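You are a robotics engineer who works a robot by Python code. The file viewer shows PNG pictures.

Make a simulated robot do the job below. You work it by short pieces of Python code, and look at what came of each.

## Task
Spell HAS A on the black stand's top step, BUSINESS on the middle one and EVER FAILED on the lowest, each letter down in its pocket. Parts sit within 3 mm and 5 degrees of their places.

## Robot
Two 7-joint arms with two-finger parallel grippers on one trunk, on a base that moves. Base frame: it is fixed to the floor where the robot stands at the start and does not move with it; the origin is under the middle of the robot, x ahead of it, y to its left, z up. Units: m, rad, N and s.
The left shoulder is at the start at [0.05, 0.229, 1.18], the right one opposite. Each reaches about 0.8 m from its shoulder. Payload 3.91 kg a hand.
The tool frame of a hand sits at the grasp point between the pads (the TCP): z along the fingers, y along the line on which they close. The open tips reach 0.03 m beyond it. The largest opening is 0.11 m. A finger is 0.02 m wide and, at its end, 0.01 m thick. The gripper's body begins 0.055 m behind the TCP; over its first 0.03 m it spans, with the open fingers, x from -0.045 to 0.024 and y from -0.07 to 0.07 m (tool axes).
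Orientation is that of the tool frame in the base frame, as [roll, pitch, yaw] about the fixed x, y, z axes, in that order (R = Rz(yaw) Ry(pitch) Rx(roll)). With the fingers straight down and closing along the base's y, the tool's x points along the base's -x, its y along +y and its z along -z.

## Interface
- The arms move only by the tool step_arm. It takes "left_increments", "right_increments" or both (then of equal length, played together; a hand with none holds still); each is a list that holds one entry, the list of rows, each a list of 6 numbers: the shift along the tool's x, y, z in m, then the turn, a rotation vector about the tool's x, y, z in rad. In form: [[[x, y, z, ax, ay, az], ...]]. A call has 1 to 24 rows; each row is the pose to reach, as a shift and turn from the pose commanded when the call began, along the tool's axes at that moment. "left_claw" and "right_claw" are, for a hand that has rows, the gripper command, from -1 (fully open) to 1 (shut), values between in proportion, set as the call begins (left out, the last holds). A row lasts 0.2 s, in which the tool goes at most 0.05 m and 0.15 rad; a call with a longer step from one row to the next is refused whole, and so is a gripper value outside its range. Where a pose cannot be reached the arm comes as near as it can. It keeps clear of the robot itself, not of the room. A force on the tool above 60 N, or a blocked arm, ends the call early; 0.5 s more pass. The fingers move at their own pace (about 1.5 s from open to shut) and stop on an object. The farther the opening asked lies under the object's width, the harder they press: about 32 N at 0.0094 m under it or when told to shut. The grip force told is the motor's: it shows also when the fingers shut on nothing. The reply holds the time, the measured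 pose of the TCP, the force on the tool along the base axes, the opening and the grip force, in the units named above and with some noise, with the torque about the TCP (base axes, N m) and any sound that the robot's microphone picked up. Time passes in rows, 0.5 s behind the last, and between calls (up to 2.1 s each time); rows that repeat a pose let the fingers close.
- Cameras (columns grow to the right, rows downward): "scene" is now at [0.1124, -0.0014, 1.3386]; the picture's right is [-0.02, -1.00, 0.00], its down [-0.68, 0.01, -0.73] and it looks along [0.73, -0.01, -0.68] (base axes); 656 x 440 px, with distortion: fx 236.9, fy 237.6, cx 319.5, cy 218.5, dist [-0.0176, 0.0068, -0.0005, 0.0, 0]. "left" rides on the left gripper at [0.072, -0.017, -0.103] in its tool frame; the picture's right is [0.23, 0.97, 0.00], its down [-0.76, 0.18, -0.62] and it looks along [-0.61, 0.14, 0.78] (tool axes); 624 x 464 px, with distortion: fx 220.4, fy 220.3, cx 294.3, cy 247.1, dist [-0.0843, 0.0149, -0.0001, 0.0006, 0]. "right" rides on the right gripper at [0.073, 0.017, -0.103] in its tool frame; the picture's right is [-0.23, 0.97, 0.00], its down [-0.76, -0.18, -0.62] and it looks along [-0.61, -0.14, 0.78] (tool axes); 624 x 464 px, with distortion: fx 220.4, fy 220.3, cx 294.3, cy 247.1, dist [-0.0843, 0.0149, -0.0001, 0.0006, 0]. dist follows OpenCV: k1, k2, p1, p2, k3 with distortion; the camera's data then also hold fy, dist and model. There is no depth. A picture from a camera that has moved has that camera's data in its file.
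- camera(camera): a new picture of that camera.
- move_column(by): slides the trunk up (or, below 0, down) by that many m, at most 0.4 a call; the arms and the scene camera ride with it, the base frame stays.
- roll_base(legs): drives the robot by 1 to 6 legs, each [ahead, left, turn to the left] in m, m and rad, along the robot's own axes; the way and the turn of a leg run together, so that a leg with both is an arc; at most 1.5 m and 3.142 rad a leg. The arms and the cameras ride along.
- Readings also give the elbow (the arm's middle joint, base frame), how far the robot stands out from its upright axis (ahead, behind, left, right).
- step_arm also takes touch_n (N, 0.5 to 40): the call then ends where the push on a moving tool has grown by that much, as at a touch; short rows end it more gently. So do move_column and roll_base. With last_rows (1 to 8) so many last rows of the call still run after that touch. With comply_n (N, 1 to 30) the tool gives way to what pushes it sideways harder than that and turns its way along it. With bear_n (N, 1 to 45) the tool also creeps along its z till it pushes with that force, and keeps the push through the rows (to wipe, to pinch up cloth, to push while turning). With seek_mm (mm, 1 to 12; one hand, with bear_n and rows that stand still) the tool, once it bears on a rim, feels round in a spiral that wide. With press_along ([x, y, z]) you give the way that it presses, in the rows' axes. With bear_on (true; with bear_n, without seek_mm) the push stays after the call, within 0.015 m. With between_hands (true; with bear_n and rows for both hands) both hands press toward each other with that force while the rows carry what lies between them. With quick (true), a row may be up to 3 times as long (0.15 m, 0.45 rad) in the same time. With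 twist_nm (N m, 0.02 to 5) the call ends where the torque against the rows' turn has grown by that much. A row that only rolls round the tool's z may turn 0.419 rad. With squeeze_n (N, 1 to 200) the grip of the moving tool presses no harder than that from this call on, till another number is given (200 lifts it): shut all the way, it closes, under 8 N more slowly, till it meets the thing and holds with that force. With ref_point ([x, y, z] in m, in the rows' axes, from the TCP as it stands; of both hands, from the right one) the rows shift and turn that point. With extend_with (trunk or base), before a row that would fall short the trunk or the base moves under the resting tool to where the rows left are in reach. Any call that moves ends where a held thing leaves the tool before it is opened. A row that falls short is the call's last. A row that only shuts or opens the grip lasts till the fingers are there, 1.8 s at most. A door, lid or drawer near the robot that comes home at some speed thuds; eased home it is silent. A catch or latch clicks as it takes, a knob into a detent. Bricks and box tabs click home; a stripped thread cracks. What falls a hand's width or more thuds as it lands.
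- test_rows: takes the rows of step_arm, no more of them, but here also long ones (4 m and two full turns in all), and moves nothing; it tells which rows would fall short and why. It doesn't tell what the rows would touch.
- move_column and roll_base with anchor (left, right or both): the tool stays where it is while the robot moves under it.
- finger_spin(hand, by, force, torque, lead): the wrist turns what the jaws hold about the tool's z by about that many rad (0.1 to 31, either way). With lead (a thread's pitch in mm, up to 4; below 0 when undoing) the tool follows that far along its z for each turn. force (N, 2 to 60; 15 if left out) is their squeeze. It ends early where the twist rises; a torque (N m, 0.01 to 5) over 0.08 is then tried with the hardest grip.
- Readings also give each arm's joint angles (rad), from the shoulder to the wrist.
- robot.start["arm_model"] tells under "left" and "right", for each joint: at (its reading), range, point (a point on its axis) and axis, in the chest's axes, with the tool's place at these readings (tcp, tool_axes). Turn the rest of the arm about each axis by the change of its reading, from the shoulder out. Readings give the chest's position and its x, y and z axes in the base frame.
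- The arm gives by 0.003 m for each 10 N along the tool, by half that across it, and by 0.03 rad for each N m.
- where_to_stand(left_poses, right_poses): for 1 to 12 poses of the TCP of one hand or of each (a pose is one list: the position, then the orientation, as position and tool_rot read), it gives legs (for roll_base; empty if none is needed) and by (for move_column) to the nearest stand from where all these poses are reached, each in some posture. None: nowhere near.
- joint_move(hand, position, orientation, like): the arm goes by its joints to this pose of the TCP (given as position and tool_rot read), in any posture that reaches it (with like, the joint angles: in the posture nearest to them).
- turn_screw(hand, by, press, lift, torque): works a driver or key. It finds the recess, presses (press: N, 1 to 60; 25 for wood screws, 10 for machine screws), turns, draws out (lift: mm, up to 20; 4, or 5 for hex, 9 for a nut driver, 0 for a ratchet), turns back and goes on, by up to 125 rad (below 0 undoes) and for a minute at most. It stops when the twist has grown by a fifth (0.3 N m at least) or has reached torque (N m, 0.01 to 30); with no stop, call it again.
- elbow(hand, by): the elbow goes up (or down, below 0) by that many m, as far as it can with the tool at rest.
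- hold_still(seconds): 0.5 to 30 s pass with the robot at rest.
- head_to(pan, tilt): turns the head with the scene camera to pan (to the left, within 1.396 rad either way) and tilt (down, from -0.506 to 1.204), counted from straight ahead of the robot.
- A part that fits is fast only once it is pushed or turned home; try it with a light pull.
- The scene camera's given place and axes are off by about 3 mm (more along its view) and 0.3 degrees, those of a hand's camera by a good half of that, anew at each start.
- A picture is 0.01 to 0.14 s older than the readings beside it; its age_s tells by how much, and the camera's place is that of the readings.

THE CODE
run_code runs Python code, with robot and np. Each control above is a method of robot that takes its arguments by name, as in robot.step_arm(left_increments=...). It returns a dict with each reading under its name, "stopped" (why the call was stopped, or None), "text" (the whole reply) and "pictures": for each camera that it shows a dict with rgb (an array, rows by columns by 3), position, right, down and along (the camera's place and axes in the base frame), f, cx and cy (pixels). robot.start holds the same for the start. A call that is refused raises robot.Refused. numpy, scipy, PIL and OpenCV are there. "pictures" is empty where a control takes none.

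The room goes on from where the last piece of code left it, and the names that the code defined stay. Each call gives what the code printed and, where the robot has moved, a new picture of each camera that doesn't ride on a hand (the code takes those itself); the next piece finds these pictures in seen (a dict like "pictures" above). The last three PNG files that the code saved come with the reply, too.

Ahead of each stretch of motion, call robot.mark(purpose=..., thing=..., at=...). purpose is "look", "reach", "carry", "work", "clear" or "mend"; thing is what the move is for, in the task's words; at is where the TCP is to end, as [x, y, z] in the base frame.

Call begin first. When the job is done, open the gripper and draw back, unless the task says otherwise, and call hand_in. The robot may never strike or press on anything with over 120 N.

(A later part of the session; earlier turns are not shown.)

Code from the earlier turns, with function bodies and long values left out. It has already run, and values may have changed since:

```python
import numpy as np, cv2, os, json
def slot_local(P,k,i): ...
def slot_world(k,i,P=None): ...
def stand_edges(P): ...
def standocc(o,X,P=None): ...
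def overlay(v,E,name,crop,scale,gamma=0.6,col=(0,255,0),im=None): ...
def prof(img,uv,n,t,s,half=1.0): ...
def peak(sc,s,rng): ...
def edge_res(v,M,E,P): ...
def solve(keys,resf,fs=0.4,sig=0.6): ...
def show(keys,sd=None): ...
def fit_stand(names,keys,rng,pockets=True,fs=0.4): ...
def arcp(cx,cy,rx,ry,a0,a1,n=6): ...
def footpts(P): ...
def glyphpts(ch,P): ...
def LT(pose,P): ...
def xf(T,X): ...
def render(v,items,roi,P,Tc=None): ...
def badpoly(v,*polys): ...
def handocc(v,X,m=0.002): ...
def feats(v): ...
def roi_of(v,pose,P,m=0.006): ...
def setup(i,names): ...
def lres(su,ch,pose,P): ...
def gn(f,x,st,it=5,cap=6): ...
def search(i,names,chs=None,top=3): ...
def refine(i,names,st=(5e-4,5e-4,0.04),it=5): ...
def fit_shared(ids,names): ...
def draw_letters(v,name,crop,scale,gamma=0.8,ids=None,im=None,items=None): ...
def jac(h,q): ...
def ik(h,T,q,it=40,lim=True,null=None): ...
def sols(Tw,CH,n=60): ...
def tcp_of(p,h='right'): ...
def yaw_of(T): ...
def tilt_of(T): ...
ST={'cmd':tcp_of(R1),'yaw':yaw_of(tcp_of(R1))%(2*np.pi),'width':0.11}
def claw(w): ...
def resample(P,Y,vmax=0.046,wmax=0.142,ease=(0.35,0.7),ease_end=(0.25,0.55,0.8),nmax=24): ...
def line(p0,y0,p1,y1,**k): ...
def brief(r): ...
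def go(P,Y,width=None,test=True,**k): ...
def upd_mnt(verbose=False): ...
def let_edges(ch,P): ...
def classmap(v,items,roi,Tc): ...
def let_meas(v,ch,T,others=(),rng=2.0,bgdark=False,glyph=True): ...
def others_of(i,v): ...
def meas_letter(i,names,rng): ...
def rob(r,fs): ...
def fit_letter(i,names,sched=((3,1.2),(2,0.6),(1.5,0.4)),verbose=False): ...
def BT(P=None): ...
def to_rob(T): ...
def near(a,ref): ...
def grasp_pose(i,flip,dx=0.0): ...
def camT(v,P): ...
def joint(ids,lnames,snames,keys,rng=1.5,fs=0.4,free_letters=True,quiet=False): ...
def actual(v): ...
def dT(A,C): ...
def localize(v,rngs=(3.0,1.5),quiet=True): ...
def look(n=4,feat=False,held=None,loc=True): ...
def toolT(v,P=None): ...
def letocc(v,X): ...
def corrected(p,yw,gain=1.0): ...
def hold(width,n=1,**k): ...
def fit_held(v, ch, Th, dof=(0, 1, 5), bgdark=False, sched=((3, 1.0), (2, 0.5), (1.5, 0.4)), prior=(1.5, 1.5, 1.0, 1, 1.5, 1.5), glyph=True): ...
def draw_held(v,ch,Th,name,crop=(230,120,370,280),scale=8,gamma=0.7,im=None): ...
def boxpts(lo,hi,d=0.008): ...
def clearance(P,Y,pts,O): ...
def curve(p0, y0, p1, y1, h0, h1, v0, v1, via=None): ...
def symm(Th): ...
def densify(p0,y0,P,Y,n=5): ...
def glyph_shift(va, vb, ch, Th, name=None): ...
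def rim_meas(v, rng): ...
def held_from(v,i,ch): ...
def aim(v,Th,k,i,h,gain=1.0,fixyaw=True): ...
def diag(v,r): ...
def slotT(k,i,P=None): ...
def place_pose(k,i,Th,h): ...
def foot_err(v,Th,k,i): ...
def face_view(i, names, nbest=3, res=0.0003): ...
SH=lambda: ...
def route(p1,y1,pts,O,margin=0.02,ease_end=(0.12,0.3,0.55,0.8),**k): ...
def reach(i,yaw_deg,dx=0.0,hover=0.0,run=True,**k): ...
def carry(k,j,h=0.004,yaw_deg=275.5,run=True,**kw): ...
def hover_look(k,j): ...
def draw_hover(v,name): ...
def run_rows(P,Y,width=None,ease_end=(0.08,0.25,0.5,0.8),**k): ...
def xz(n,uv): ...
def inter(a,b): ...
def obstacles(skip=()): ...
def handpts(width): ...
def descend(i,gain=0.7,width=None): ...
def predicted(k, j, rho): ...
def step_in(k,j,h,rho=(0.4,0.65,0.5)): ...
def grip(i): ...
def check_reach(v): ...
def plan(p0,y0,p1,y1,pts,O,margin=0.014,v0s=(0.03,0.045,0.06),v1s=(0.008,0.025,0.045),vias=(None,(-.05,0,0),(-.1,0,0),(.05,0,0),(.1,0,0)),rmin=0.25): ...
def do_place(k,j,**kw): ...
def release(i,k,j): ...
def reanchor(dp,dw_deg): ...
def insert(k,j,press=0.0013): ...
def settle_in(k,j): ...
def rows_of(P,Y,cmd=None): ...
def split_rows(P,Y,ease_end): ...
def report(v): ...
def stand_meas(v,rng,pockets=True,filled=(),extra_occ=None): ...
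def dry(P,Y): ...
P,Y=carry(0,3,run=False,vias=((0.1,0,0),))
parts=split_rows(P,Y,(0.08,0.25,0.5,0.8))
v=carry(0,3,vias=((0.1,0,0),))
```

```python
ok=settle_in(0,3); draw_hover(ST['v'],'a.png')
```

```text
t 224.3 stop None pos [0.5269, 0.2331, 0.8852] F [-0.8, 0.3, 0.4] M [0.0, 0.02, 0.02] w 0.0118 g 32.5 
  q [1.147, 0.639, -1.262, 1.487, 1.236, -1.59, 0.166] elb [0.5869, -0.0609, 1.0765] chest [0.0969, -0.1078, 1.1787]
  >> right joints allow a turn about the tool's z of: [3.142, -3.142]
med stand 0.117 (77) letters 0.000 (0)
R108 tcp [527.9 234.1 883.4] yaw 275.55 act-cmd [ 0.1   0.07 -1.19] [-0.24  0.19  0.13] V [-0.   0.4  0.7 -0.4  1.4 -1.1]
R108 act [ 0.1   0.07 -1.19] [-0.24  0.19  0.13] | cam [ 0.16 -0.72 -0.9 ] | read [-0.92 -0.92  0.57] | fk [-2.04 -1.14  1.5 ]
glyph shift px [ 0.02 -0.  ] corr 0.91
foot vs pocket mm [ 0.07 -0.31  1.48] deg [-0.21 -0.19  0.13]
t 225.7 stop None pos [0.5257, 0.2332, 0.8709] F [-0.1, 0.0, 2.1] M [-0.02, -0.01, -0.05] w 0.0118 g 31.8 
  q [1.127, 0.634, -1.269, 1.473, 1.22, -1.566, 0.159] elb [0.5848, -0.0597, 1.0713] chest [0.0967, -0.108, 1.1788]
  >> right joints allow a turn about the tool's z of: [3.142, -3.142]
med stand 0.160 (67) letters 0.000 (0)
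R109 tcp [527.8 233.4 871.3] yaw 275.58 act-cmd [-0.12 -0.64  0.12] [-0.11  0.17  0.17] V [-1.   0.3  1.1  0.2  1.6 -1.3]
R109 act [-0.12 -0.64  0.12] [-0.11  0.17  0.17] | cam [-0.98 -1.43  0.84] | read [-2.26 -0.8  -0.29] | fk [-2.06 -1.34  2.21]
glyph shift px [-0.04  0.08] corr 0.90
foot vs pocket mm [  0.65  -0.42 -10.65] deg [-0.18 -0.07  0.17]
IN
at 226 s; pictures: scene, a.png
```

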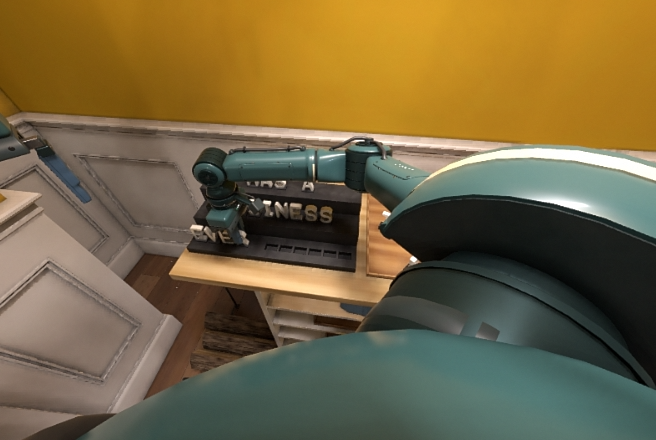

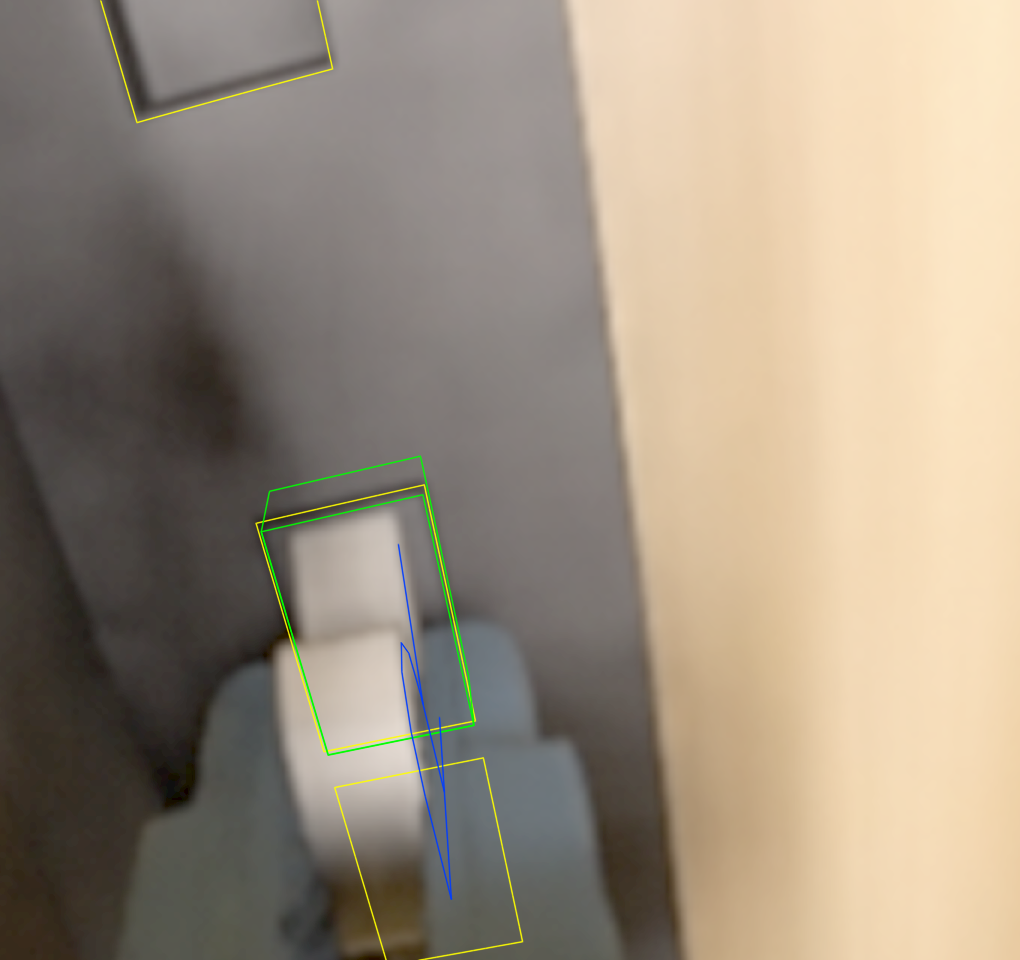

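```python
v=release(22,0,3)
v=reach(16,264,dx=-0.003); check_reach(v); Th=grip(16)
```

```text
t 226.7 stop None pos [0.527, 0.2337, 0.8699] F [0.6, -0.1, 0.2] M [0.0, -0.01, 0.0] w 0.0278 g 0.1 
  q [1.126, 0.634, -1.269, 1.473, 1.218, -1.564, 0.159] elb [0.5848, -0.0597, 1.0713] chest [0.0969, -0.1079, 1.1787]
  >> right joints allow a turn about the tool's z of: [3.142, -3.142]
med stand 0.164 (62) letters 0.000 (0)
R110 tcp [527.8 233.5 870. ] yaw 275.55 act-cmd [-0.14 -0.55 -1.2 ] [-0.22  0.09  0.14] V [ 0.2 -0.   0.6  0.6  1.6  0.1]
plan (0.03, 0.02, 0.045, 0.03, (-0.1, 0, 0)) len 0.589 ends [7.4 7.5] zmax 0.941
rows 16 turn -12 min clear 13.4 mm to 22; overall 7.4 to 22 reach 0.308..0.480
t 230.2 stop None pos [0.7147, -0.2034, 0.8703] F [-0.1, -0.1, 0.1] M [0.0, 0.01, 0.02] w 0.0278 g 0.1 
  q [0.88, 1.895, -1.491, 1.787, 1.672, -0.963, -0.553] elb [0.5487, -0.3852, 1.2299] chest [0.0972, -0.1081, 1.1777]
  >> right joints allow a turn about the tool's z of: [3.491, -2.443]
med stand 0.371 (2) letters 0.170 (508)
R111 tcp [ 716.5 -202.1  869.7] yaw 263.63 act-cmd [ 1.28 -0.43  0.69] [ 0.04 -0.12  0.01] V [-0.1  1.5  0.7 -2.2 -1.5  0.3]
R111 act [ 1.28 -0.43  0.69] [ 0.04 -0.12  0.01] | cam [ 0.35 -2.05  0.15] | read [-0.51 -1.76  1.33] | fk [-0.86 -1.27  2.82]
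letter in tool [ 1.55  1.93 63.49]
held [ 1.49  1.76 63.49] yaw 0.70 d [-0.06  0.17 -0.7 ] sd [0.11 0.12 0.49] n 26 38 med 0.38
t 231.0 stop None pos [0.7147, -0.2034, 0.8692] F [-1.3, 0.7, 0.2] M [-0.02, 0.01, -0.01] w 0.0115 g 31.2 
  q [0.88, 1.899, -1.491, 1.791, 1.67, -0.962, -0.552] elb [0.5473, -0.385, 1.2295] chest [0.0971, -0.1081, 1.1777]
  >> right joints allow a turn about the tool's z of: [3.491, -2.443]
med stand 0.328 (2) letters 0.165 (491)
R112 tcp [ 715.5 -202.5  869.7] yaw 263.62 act-cmd [ 0.33 -0.82  0.73] [ 0.03 -0.12 -0.  ] V [-0.1  0.8  0.9 -1.  -1.  -0.8]
moved by the pads: -0.39 mm
held [ 1.07  0.59 63.52] yaw -0.05 d [0.02 0.06 0.05] sd [0.11 0.07 0.23] n 27 1 med 0.10
at 231 s; pictures: scene, held.png
```

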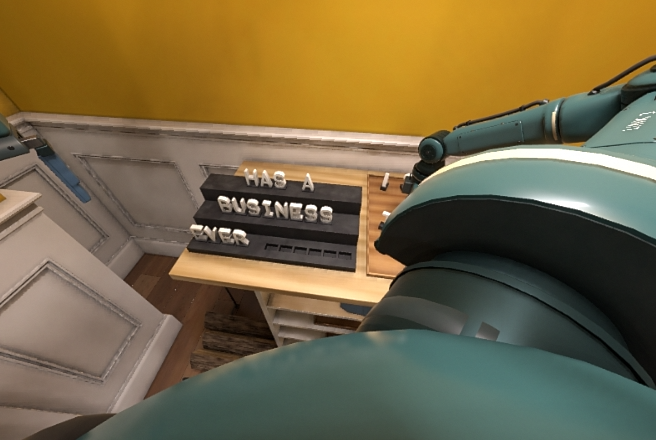

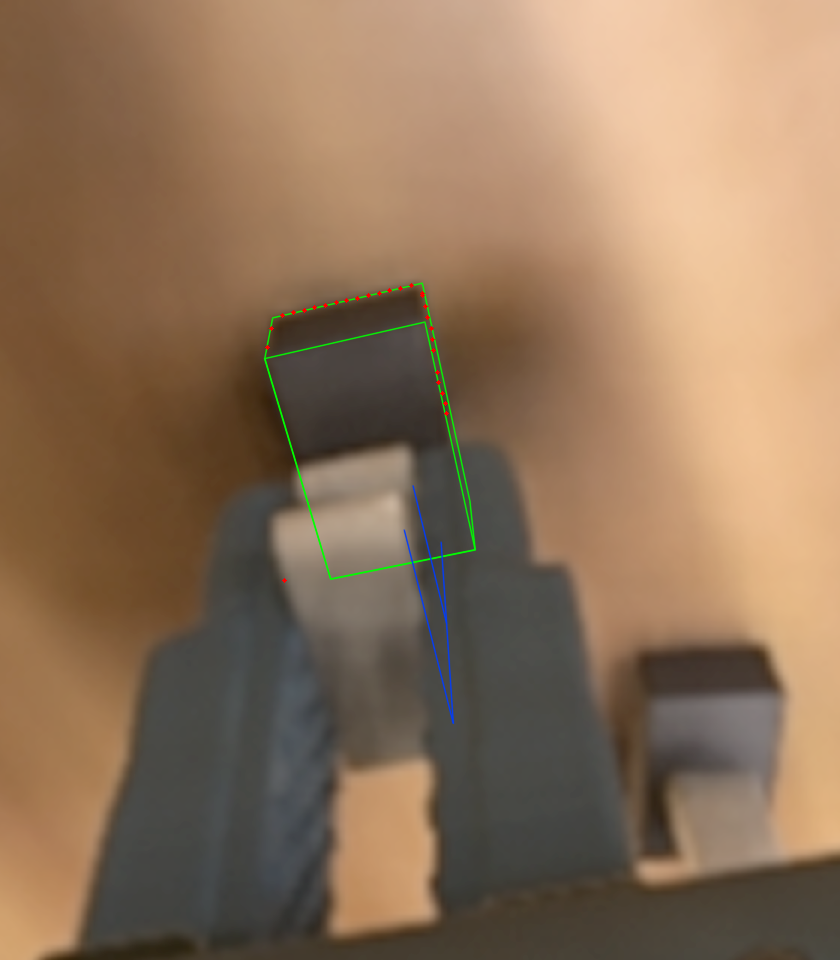

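```python
do_place(0,5)
```

```text
plan (0.045, 0.065, 0.015, 0.03, (-0.05, 0, 0)) len 0.511 ends [35.6  3.8] zmax 0.967
rows 15 turn 12 min clear 19.5 mm to 13; overall 4.2 to step0 reach 0.313..0.414
t 234.5 stop None pos [0.5332, 0.1537, 0.8872] F [-0.7, 0.2, -1.4] M [0.01, 0.01, 0.01] w 0.0115 g 31.7 
  q [1.018, 0.885, -1.173, 1.803, 1.232, -1.599, 0.216] elb [0.61, -0.1392, 1.0719] chest [0.0971, -0.1081, 1.178]
  >> right joints allow a turn about the tool's z of: [2.967, -3.142]
med stand 0.139 (99) letters 0.000 (0)
R113 tcp [535.3 154.2 885.9] yaw 275.48 act-cmd [-0.01 -0.3  -0.92] [0.2  0.17 0.04] V [-1.2  0.5  1.1 -0.3  1.5 -1.6]
R113 act [-0.01 -0.3  -0.92] [0.2  0.17 0.04] | cam [-1.18 -1.29 -0.38] | read [-2.09 -0.77  0.42] | fk [-2.17 -1.71  1.94]
glyph shift px [ 0.03 -0.06] corr 0.92
foot vs pocket mm [ 0.63 -0.56  2.88] deg [-0.15  0.17  0.04]
t 235.8 stop None pos [0.535, 0.154, 0.8741] F [0.9, 0.0, 1.5] M [0.03, -0.02, 0.02] w 0.0115 g 32.2 
  q [0.998, 0.873, -1.185, 1.778, 1.211, -1.58, 0.209] elb [0.6064, -0.137, 1.0662] chest [0.097, -0.1082, 1.178]
  >> right joints allow a turn about the tool's z of: [2.967, -3.142]
med stand 0.132 (89) letters 0.000 (0)
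R114 tcp [535.2 155.1 872.1] yaw 275.52 act-cmd [-0.36  0.13  0.05] [-0.28  0.06  0.09] V [ 0.1 -0.3  0.2  0.2  1.2 -0.6]
R114 act [-0.36  0.13  0.05] [-0.28  0.06  0.09] | cam [-0.08  0.23  0.39] | read [-0.59 -0.95  2.04] | fk [-1.66 -1.88  2.44]
glyph shift px [ 0.03 -0.02] corr 0.92
foot vs pocket mm [  0.25  -0.45 -10.86] deg [-0.09 -0.31  0.09]
IN
at 236 s; pictures: scene, a.png
```

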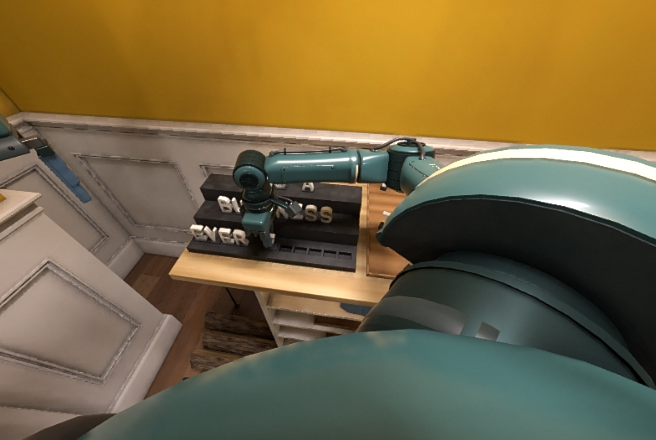

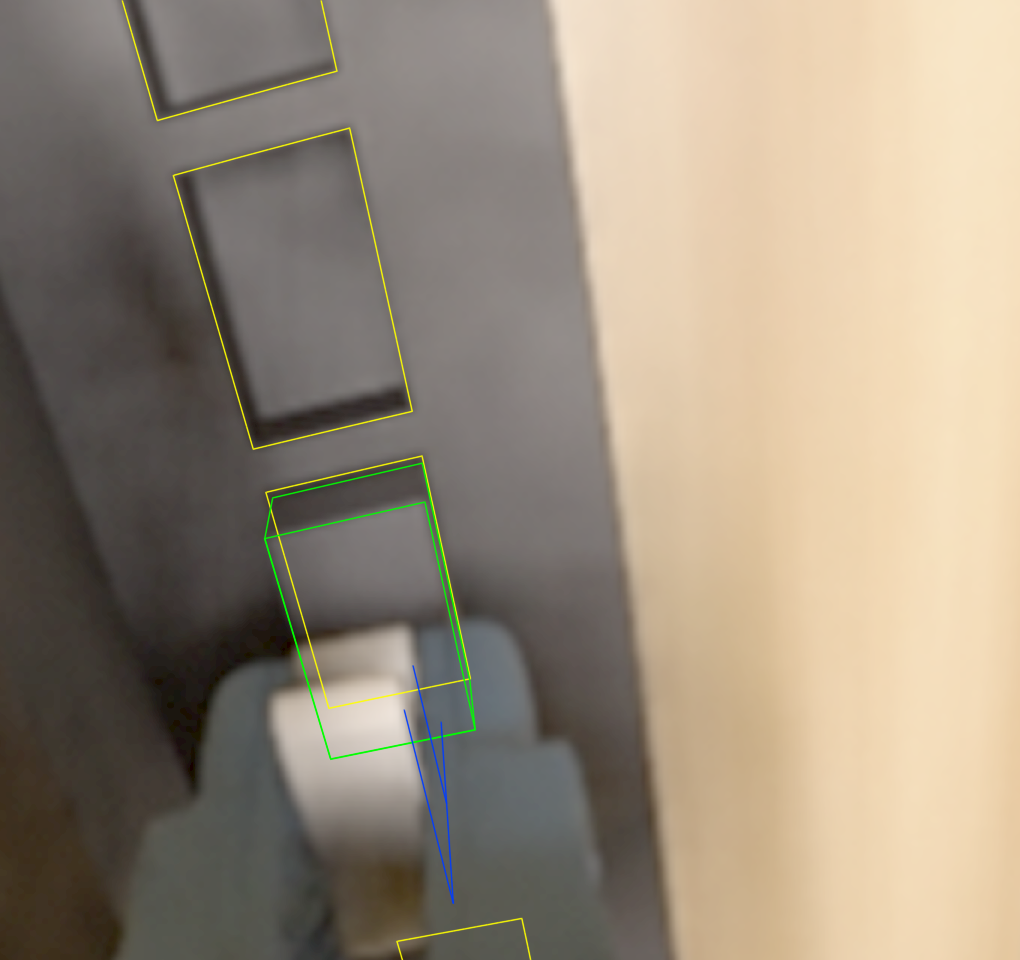

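```python
v=release(16,0,5)
v=reach(0,165); check_reach(v); Th=grip(0)
```

```text
t 236.5 stop None pos [0.5339, 0.1535, 0.8715] F [-0.6, 0.1, -0.4] M [-0.02, -0.01, 0.0] w 0.0274 g 0.1 
  q [0.997, 0.873, -1.185, 1.778, 1.21, -1.578, 0.209] elb [0.6064, -0.137, 1.0662] chest [0.0971, -0.1081, 1.178]
  >> right joints allow a turn about the tool's z of: [2.967, -3.142]
med stand 0.150 (82) letters 0.000 (0)
R115 tcp [535.3 154.9 870.8] yaw 275.46 act-cmd [-0.3  -0.09 -1.24] [-0.3   0.02  0.03] V [ 0.1  1.3  1.1 -0.8  1.3 -0. ]
plan (0.04, 0.065, 0.045, 0.05, (-0.05, 0, 0)) len 0.585 ends [7.4 6.1] zmax 0.973
rows 19 turn -111 min clear 22.3 mm to 21; overall 6.1 to 0 reach 0.384..0.573
t 240.7 stop None pos [0.8747, -0.1261, 0.87] F [-0.9, -0.3, -0.7] M [-0.05, -0.01, 0.01] w 0.0274 g 0.0 
  q [0.878, 1.316, -1.047, 0.866, 1.545, -1.349, 0.81] elb [0.6135, -0.2624, 1.1253] chest [0.0971, -0.1082, 1.1781]
  >> right joints allow a turn about the tool's z of: [2.094, -3.665]
med stand 0.000 (0) letters 0.232 (281)
R116 tcp [ 874.9 -125.4  868.4] yaw 165.01 act-cmd [-1.43  1.73 -0.54] [-0.03 -0.04  0.08] V [-0.5 -0.3  0.4  0.5 -0.5 -1.3]
R116 act [-1.43  1.73 -0.54] [-0.03 -0.04  0.08] | cam [-1.12  2.26  0.03] | read [-1.6   1.01  1.03] | fk [-2.22  0.01  1.49]
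letter in tool [-1.76  0.61 62.26]
held [-1.75  0.62 62.26] yaw 0.28 d [-0.    0.01 -0.2 ] sd [0.11 0.14 0.68] n 30 39 med 0.10
t 241.5 stop None pos [0.8746, -0.1262, 0.87] F [0.2, 0.0, -0.2] M [0.0, 0.0, 0.03] w 0.0114 g 31.5 
  q [0.878, 1.316, -1.045, 0.866, 1.545, -1.349, 0.81] elb [0.6163, -0.2619, 1.1234] chest [0.0971, -0.1081, 1.1781]
  >> right joints allow a turn about the tool's z of: [2.094, -3.665]
med stand 0.000 (0) letters 0.256 (223)
R117 tcp [ 874.8 -125.4  868.6] yaw 165.00 act-cmd [-1.48  1.69 -0.33] [-0.03 -0.06  0.07] V [-0.5 -0.3  0.3  0.6 -0.7 -1.2]
moved by the pads: -0.00 mm
held [-1.79  0.65 62.47] yaw 0.01 d [-0.01 -0.   -0.01] sd [0.11 0.07 0.23] n 31 7 med 0.07
at 242 s; pictures: scene, held.png
```

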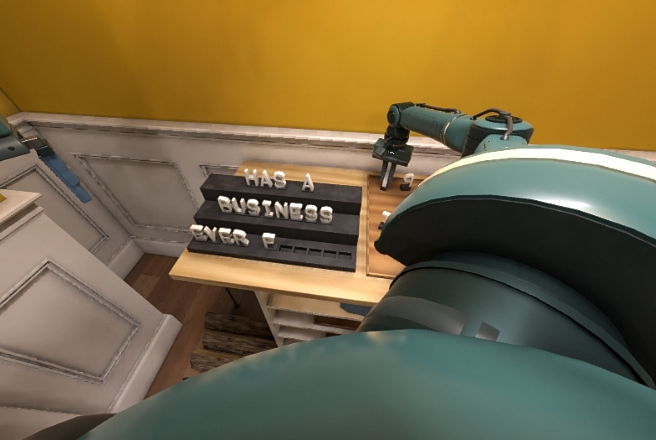

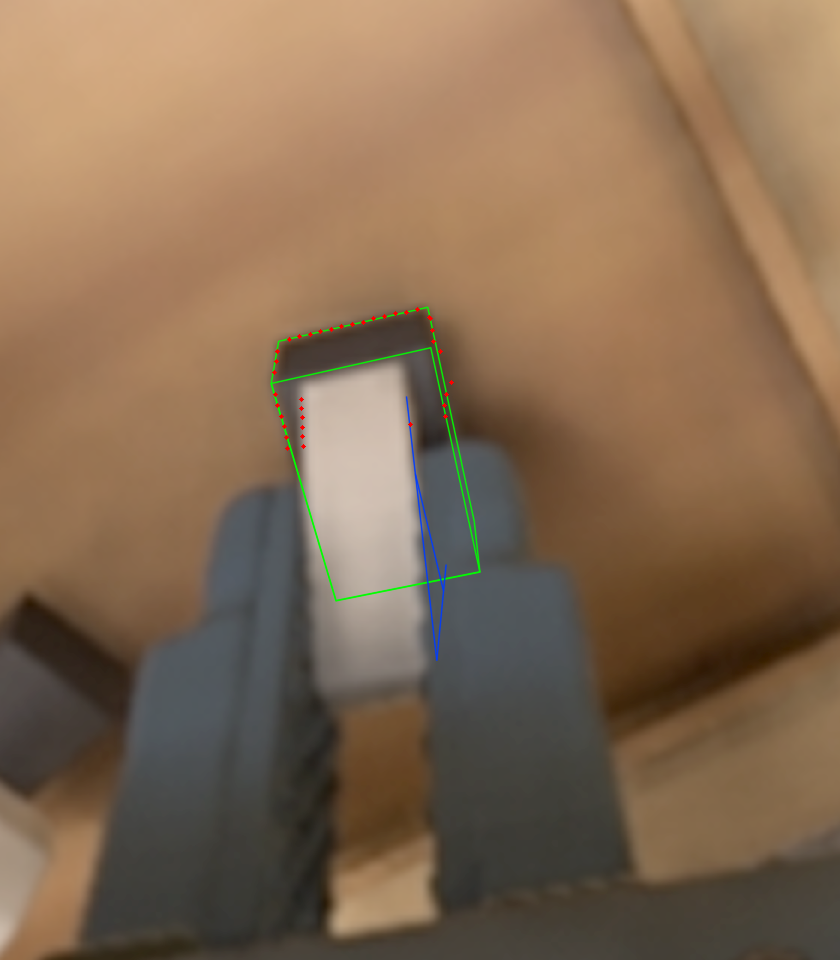

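```python
do_place(0,6)
```

```text
plan (0.045, 0.065, 0.03, 0.115, None) len 0.577 ends [29.9  3.8] zmax 1.011
rows 19 turn 111 min clear 20.8 mm to 18; overall 4.2 to step0 reach 0.370..0.573
t 245.6 stop None pos [0.5393, 0.1128, 0.8865] F [0.2, 0.1, 0.6] M [0.01, 0.02, -0.03] w 0.0114 g 32.0 
  q [0.941, 1.011, -1.133, 1.927, 1.237, -1.574, 0.216] elb [0.6154, -0.1792, 1.0766] chest [0.0972, -0.1083, 1.1796]
  >> right joints allow a turn about the tool's z of: [2.793, -3.142]
med stand 0.122 (102) letters 0.000 (0)
R118 tcp [539.7 113.  885. ] yaw 275.61 act-cmd [ 0.32  0.22 -0.71] [0.04 0.3  0.12] V [-1.3 -0.   1.2  0.1  1.  -1.4]
R118 act [ 0.32  0.22 -0.71] [0.04 0.3  0.12] | cam [-0.91 -0.37  0.27] | read [-0.04 -0.03  0.77] | fk [-1.49 -1.29  0.01]
glyph shift px [ 0.35 -0.17] corr 0.96
foot vs pocket mm [ 0.31 -0.34  3.09] deg [-0.3   0.01  0.12]
t 246.9 stop None pos [0.5384, 0.1124, 0.8708] F [1.6, -0.4, -0.1] M [0.0, -0.05, 0.0] w 0.0114 g 32.6 
  q [0.918, 1.002, -1.145, 1.911, 1.211, -1.546, 0.211] elb [0.6121, -0.1816, 1.0743] chest [0.0972, -0.1084, 1.1796]
  >> right joints allow a turn about the tool's z of: [2.967, -3.142]
med stand 0.152 (94) letters 0.000 (0)
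R119 tcp [539.5 113.1 871.1] yaw 275.57 act-cmd [-0.03  0.02  0.27] [0.07 0.25 0.07] V [-0.6  0.8  0.5 -0.   1.9 -1.1]
R119 act [-0.03  0.02  0.27] [0.07 0.25 0.07] | cam [-0.56 -0.91  0.16] | read [-1.16 -0.68 -0.07] | fk [-2.24 -1.02  1.14]
glyph shift px [0.17 0.05] corr 0.95
foot vs pocket mm [  0.22  -0.41 -10.78] deg [-0.24  0.03  0.07]
IN
at 247 s; pictures: scene, a.png
```

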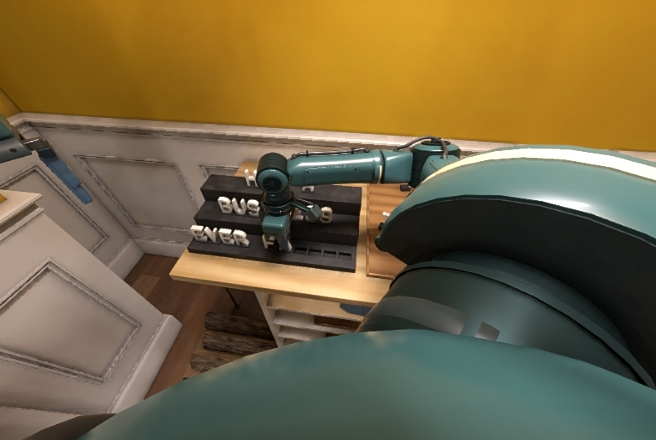

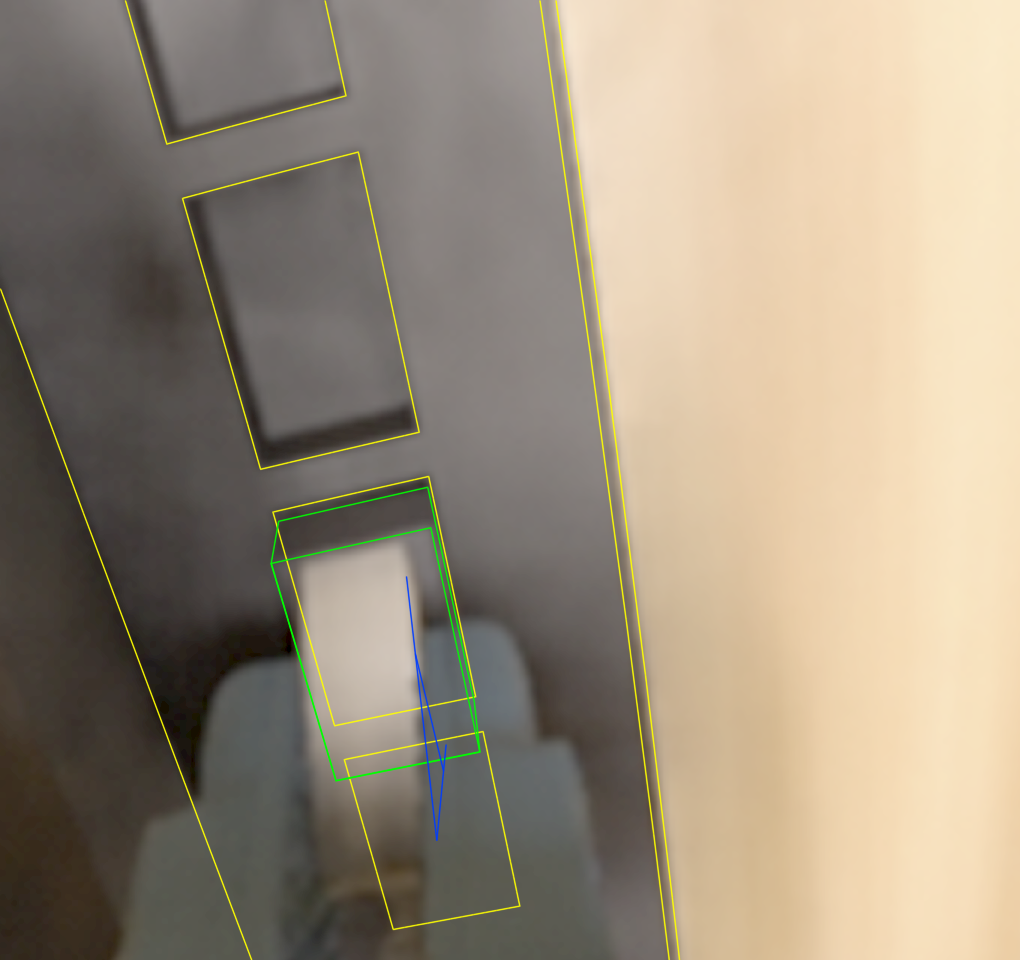

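```python
v=release(0,0,6)
v=reach(7,228); check_reach(v); Th=grip(7)
```

```text
t 247.9 stop None pos [0.538, 0.1121, 0.8697] F [-0.8, 0.1, 0.0] M [-0.04, 0.01, 0.0] w 0.0283 g 0.1 
  q [0.916, 1.002, -1.147, 1.909, 1.21, -1.545, 0.211] elb [0.6121, -0.1816, 1.0743] chest [0.0972, -0.1083, 1.1796]
  >> right joints allow a turn about the tool's z of: [2.967, -3.142]
med stand 0.129 (85) letters 0.000 (0)
R120 tcp [539.5 113.1 870. ] yaw 275.57 act-cmd [-0.09 -0.01 -0.91] [0.09 0.26 0.07] V [-0.7  0.4  1.3  0.   0.8 -0.4]
plan (0.03, 0.095, 0.045, 0.012, None) len 0.748 ends [7.2 6.8] zmax 0.972
rows 20 turn -47 min clear 21.3 mm to 7; overall 6.8 to 7 reach 0.329..0.581
t 252.4 stop None pos [0.8177, -0.4534, 0.8701] F [-0.2, 0.5, 0.0] M [0.01, 0.0, 0.01] w 0.0283 g 0.1 
  q [1.257, 1.798, -2.108, 0.752, 2.299, -1.101, -1.052] elb [0.5556, -0.3804, 1.1848] chest [0.0968, -0.1088, 1.1793]
  >> right joints allow a turn about the tool's z of: [4.189, -1.92]
med stand 0.105 (5) letters 0.310 (169)
R121 tcp [ 819.4 -453.7  870. ] yaw 228.14 act-cmd [ 0.62 -0.8   1.08] [0.03 0.31 0.06] V [-0.1 -0.6  0.8 -0.4 -1.1  1.4]
R121 act [ 0.62 -0.8   1.08] [0.03 0.31 0.06] | cam [ 0.43 -0.68  2.09] | read [-1.12 -0.54  1.13] | fk [-0.82 -1.37  1.52]
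letter in tool [-1.48  1.94 63.88]
held [-1.51  1.83 63.88] yaw 0.38 d [ 0.04 -0.11 -0.33] sd [0.11 0.11 0.6 ] n 40 39 med 0.26
t 253.1 stop None pos [0.8177, -0.4533, 0.8699] F [0.3, 1.1, 0.1] M [0.02, 0.01, -0.01] w 0.0112 g 32.3 
  q [1.257, 1.798, -2.107, 0.752, 2.299, -1.1, -1.052] elb [0.5556, -0.3804, 1.1848] chest [0.0968, -0.1088, 1.1793]
  >> right joints allow a turn about the tool's z of: [4.189, -1.92]
med stand 0.098 (5) letters 0.317 (97)
R122 tcp [ 820.1 -454.1  870.6] yaw 228.21 act-cmd [ 1.26 -1.21  1.6 ] [0.01 0.27 0.13] V [-0.8 -0.1  0.5 -0.6 -1.  -0.1]
moved by the pads: -2.09 mm
held [-1.68  0.55 64.4 ] yaw -0.16 d [-0.32  0.1   0.16] sd [0.11 0.07 0.24] n 31 1 med 0.20
at 253 s; pictures: scene, held.png
```

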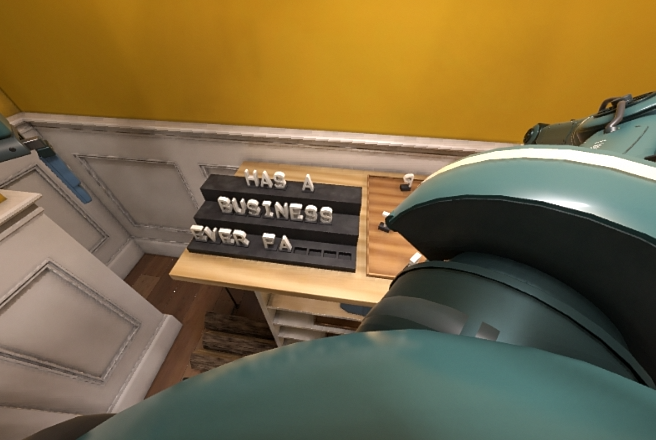

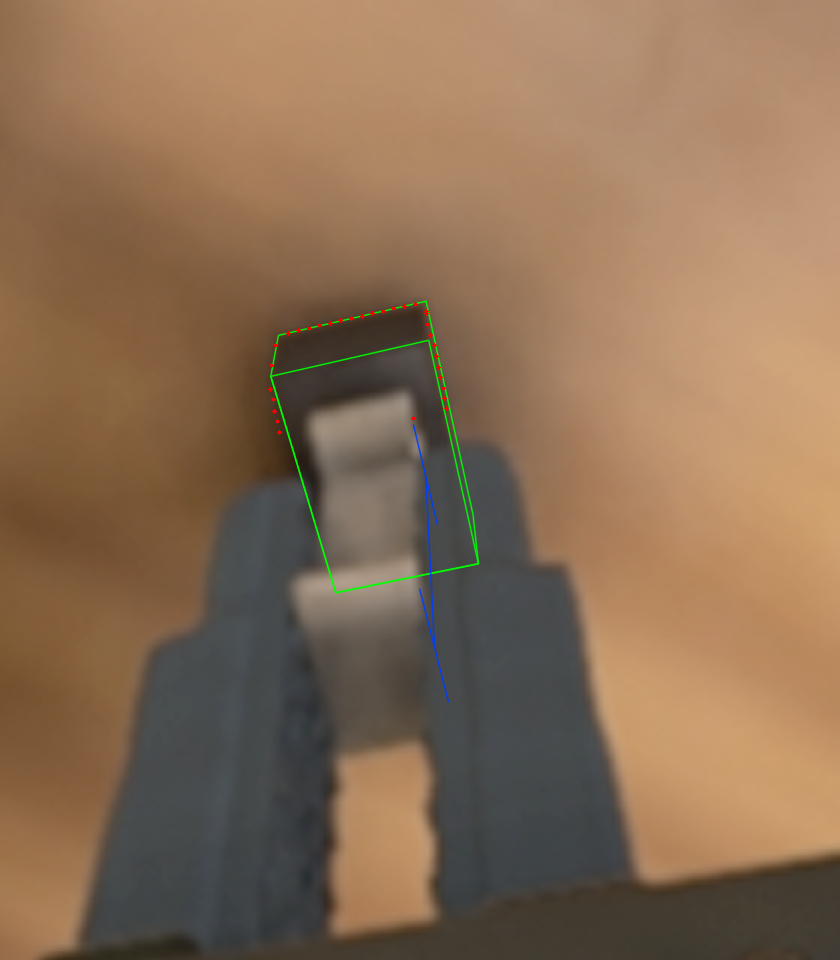

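```python
v=carry(0,7); draw_hover(v,'a.png'); report(v)
```

```text
plan (0.03, 0.02, 0.03, 0.05, (-0.05, 0, 0)) len 0.688 ends [100.    3.8] zmax 0.957
rows 19 turn 47 min clear 19.0 mm to 0; overall 4.2 to step0 reach 0.297..0.581
t 257.3 stop None pos [0.5419, 0.0755, 0.8885] F [0.0, -0.1, -0.2] M [0.01, -0.02, 0.03] w 0.0112 g 32.1 
  q [0.894, 1.133, -1.114, 2.032, 1.26, -1.541, 0.216] elb [0.6153, -0.216, 1.0932] chest [0.0969, -0.1087, 1.179]
  >> right joints allow a turn about the tool's z of: [2.793, -3.142]
med stand 0.171 (108) letters 0.000 (0)
R123 tcp [543.2  76.2 887. ] yaw 275.36 act-cmd [ 0.25  2.04 -0.67] [-0.01  0.3   0.04] V [-0.9  1.4 -0.4 -0.5  1.9 -1.1]
R123 act [ 0.25  2.04 -0.67] [-0.01  0.3   0.04] | cam [-0.49  1.23 -1.87] | read [-1.05  1.38  0.84] | fk [-1.82  0.78  1.1 ]
glyph shift px [-0.02  0.69] corr 0.86
foot vs pocket mm [-1.45 -0.26  3.13] deg [-0.3   0.19  0.04]
{'e0': (26, -0.21), 'e4': (13, -0.11), 'e1': (15, 0.11), 'e8': (10, 0.02), 'e5': (5, -0.47), 'e9': (2, 0.36), '0.8B0.5': (3, -0.18), '0.8L0.0': (3, -0.06), '0.8L1.0': (3, -0.57), '0.9B0.5': (3, -0.09), '0.9L0.5': (3, -0.21), '0.9R0.5': (3, -0.16), '0.10B0.5': (2, -0.01), '0.8F0.0': (4, 0.28), '0.8R0.0': (4, 0.19), '0.9F0.0': (4, 0.33), '0.10F0.0': (1, 0.55), '0.10L0.0': (4, 0.78)}
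at 257 s; pictures: scene, a.png
```

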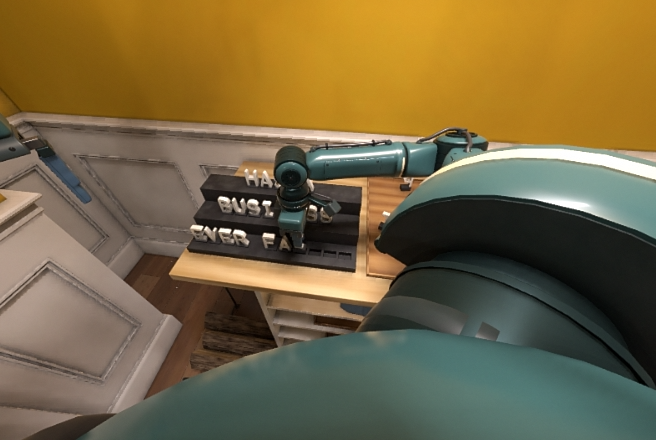

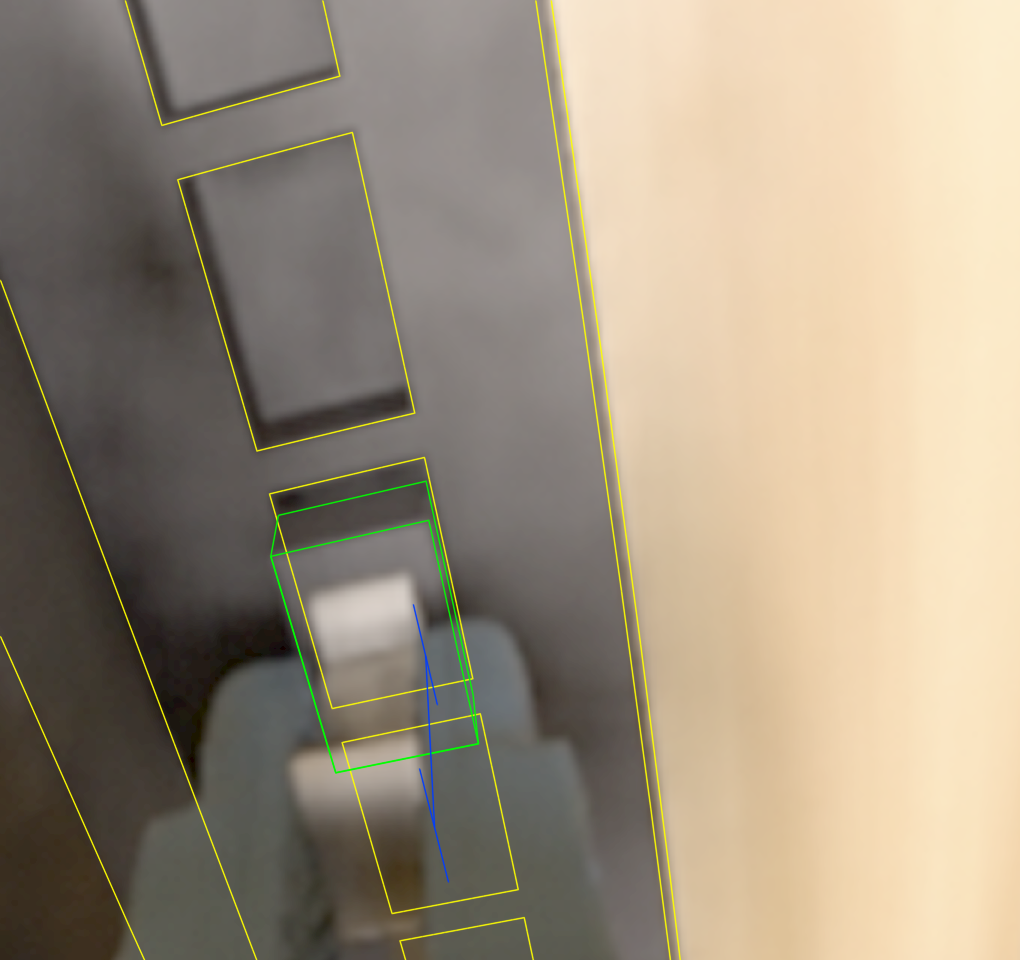

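```python
ok=settle_in(0,7); draw_hover(ST['v'],'a.png')
```

```text
t 258.1 stop None pos [0.5424, 0.0735, 0.8855] F [0.1, -0.7, -1.4] M [-0.02, 0.03, 0.03] w 0.0112 g 31.8 
  q [0.887, 1.14, -1.114, 2.035, 1.258, -1.534, 0.215] elb [0.6158, -0.2175, 1.0935] chest [0.0968, -0.1087, 1.179]
  >> right joints allow a turn about the tool's z of: [2.793, -3.142]
med stand 0.171 (107) letters 0.000 (0)
R124 tcp [543.7  74.4 885.5] yaw 275.29 act-cmd [ 0.33  1.27 -0.2 ] [-0.05  0.39 -0.04] V [-1.  -1.1  1.6  0.5  2.1 -0.9]
R124 act [ 0.33  1.27 -0.2 ] [-0.05  0.39 -0.04] | cam [-0.38  1.23  1.8 ] | read [-0.92  0.37 -0.19] | fk [-1.67 -0.5   1.29]
glyph shift px [-0.03  0.68] corr 0.86
foot vs pocket mm [ 0.37 -0.07  1.63] deg [-0.39  0.16 -0.04]
t 259.4 stop None pos [0.5415, 0.0743, 0.8716] F [0.3, 0.6, 0.5] M [0.06, -0.04, 0.0] w 0.0112 g 31.7 
  q [0.864, 1.131, -1.126, 2.019, 1.23, -1.506, 0.213] elb [0.613, -0.2172, 1.0867] chest [0.0969, -0.1087, 1.179]
  >> right joints allow a turn about the tool's z of: [2.793, -3.142]
med stand 0.184 (92) letters 0.000 (0)
R125 tcp [543.1  74.7 872.1] yaw 275.35 act-cmd [-0.15  1.09 -0.36] [0.05 0.28 0.02] V [-0.2  0.7  0.3 -0.3  1.8 -0.6]
R125 act [-0.15  1.09 -0.36] [0.05 0.28 0.02] | cam [-0.27  0.35 -0.61] | read [-1.77  0.67 -0.9 ] | fk [-1.46 -0.42  1.52]
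glyph shift px [0.04 0.72] corr 0.84
foot vs pocket mm [ -0.1   -0.45 -11.72] deg [-0.28  0.25  0.02]
IN
at 259 s; pictures: scene, a.png
```

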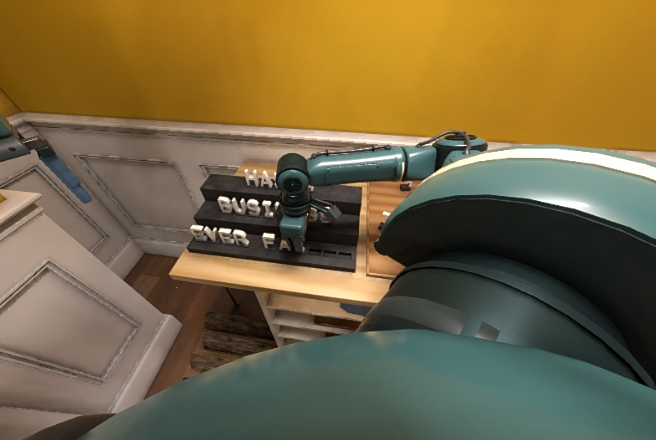

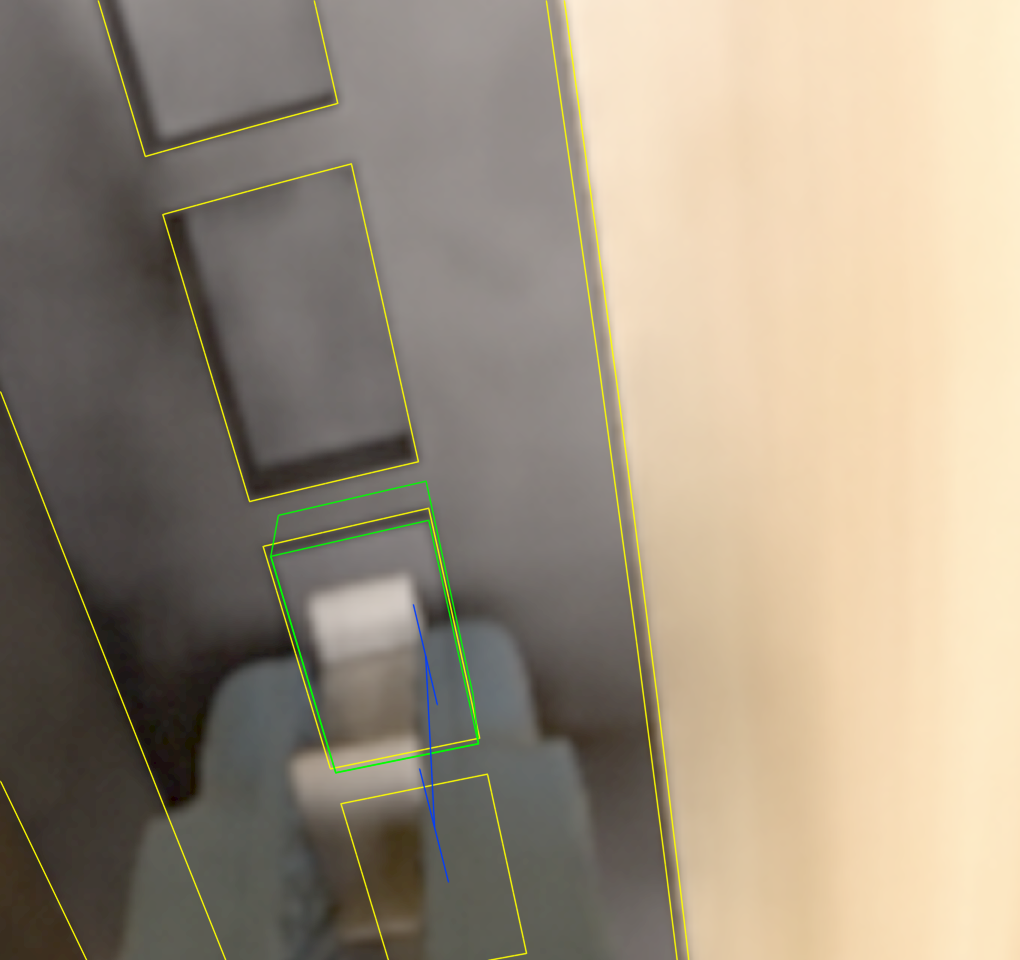

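```python
v=release(7,0,7)
v=reach(20,215,dx=-0.009); check_reach(v); draw_held(v,'L',v['Tl'],'held.png',scale=6)
```

```text
t 260.2 stop None pos [0.5414, 0.0742, 0.8715] F [0.9, 0.5, 0.8] M [-0.03, 0.0, 0.0] w 0.0287 g 0.0 
  q [0.864, 1.129, -1.127, 2.019, 1.23, -1.506, 0.213] elb [0.613, -0.2172, 1.0867] chest [0.0968, -0.1088, 1.179]
  >> right joints allow a turn about the tool's z of: [2.793, -3.142]
med stand 0.154 (84) letters 0.000 (0)
R126 tcp [543.1  74.6 872. ] yaw 275.31 act-cmd [-0.17  0.99 -0.54] [ 0.01  0.27 -0.02] V [-0.2  0.7  0.3 -0.2  1.1 -0. ]
plan (0.03, 0.02, 0.045, 0.012, None) len 0.580 ends [7.5 6.5] zmax 0.926
rows 16 turn -60 min clear 13.0 mm to 7; overall 6.5 to 20 reach 0.289..0.429
t 263.7 stop None pos [0.6652, -0.4039, 0.8692] F [0.0, 0.3, 0.3] M [-0.01, 0.0, 0.02] w 0.0287 g 0.0 
  q [1.0, 2.265, -1.916, 1.726, 1.922, -0.764, -0.335] elb [0.4545, -0.4455, 1.2694] chest [0.0956, -0.1086, 1.1776]
  >> right joints allow a turn about the tool's z of: [3.84, -2.618]
med stand 0.711 (10) letters 0.226 (244)
R127 tcp [ 664.5 -403.1  869.4] yaw 215.16 act-cmd [-1.13  0.13  0.47] [ 0.02 -0.04 -0.1 ] V [ 0.6  0.5 -0.1 -1.1  1.1  1.3]
R127 act [-1.13  0.13  0.47] [ 0.02 -0.04 -0.1 ] | cam [-1.23 -0.75  0.  ] | read [-0.43 -0.7   0.23] | fk [-1.19 -0.07  2.66]
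letter in tool [ 7.27  0.69 63.26]
held [ 7.25  0.68 63.26] yaw -0.22 d [-0.02  0.01  0.12] sd [0.1  0.06 0.34] n 59 63 med 0.18
at 264 s; pictures: scene, held.png
```

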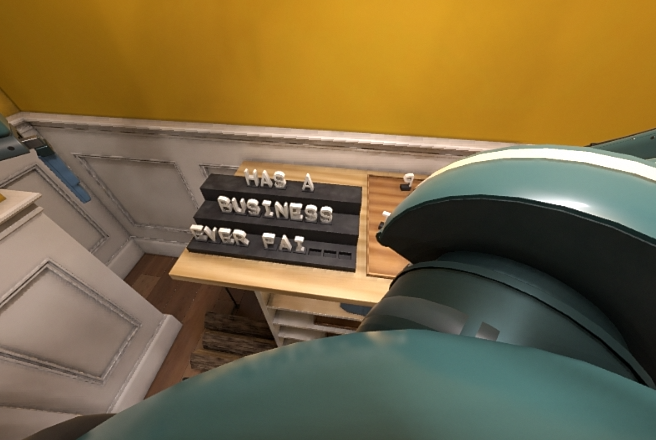

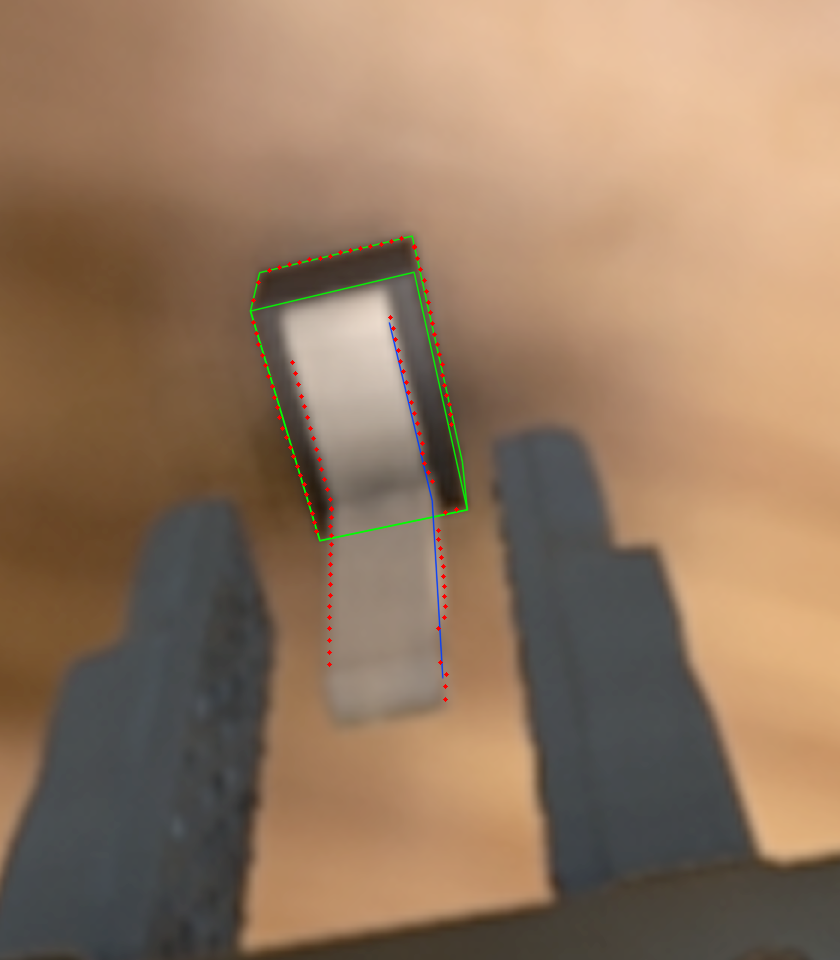

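```python
Th=grip(20)
for via in [None,(0.05,0,0),(0.1,0,0)]:
    try:
        P,Y=carry(0,8,run=False,vias=(via,))
        print(via,dry(np.vstack([P,P[-1:]-[0,0,0.016]]),np.r_[Y,Y[-1]]))
    except Exception as e: print(via,e)
```

```text
t 264.5 stop None pos [0.6652, -0.4039, 0.8693] F [0.2, -0.7, 0.5] M [0.03, -0.01, 0.01] w 0.0114 g 31.4 
  q [0.998, 2.265, -1.916, 1.728, 1.922, -0.764, -0.333] elb [0.4545, -0.4455, 1.2694] chest [0.0955, -0.1087, 1.1776]
  >> right joints allow a turn about the tool's z of: [3.84, -2.618]
med stand 0.362 (11) letters 0.344 (121)
R128 tcp [ 664.7 -403.3  869.8] yaw 215.20 act-cmd [-0.9  -0.06  0.86] [ 0.   -0.08 -0.05] V [ 0.4  0.7 -0.2 -1.3  1.3  0.5]
moved by the pads: -0.38 mm
held [ 7.13  0.53 63.65] yaw -0.09 d [-0.24  0.12  0.09] sd [0.1  0.06 0.23] n 47 19 med 0.13
plan (0.03, 0.04, 0.015, 0.05, None) len 0.545 ends [100.    3.8] zmax 0.948
rows 16 turn 60 min clear 19.7 mm to step1; overall 4.2 to step0 reach 0.281..0.428
None every row is in reach
plan (0.03, 0.02, 0.03, 0.05, (0.05, 0, 0)) len 0.559 ends [100.    3.8] zmax 0.956
rows 16 turn 60 min clear 18.6 mm to 7; overall 4.2 to step0 reach 0.306..0.428
(0.05, 0, 0) every row is in reach
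plan (0.03, 0.02, 0.015, 0.08, (0.1, 0, 0)) len 0.580 ends [100.    3.8] zmax 0.967
rows 17 turn 60 min clear 17.8 mm to 7; overall 4.2 to step0 reach 0.318..0.428
(0.1, 0, 0) every row is in reach
at 265 s; pictures: scene, held.png
```

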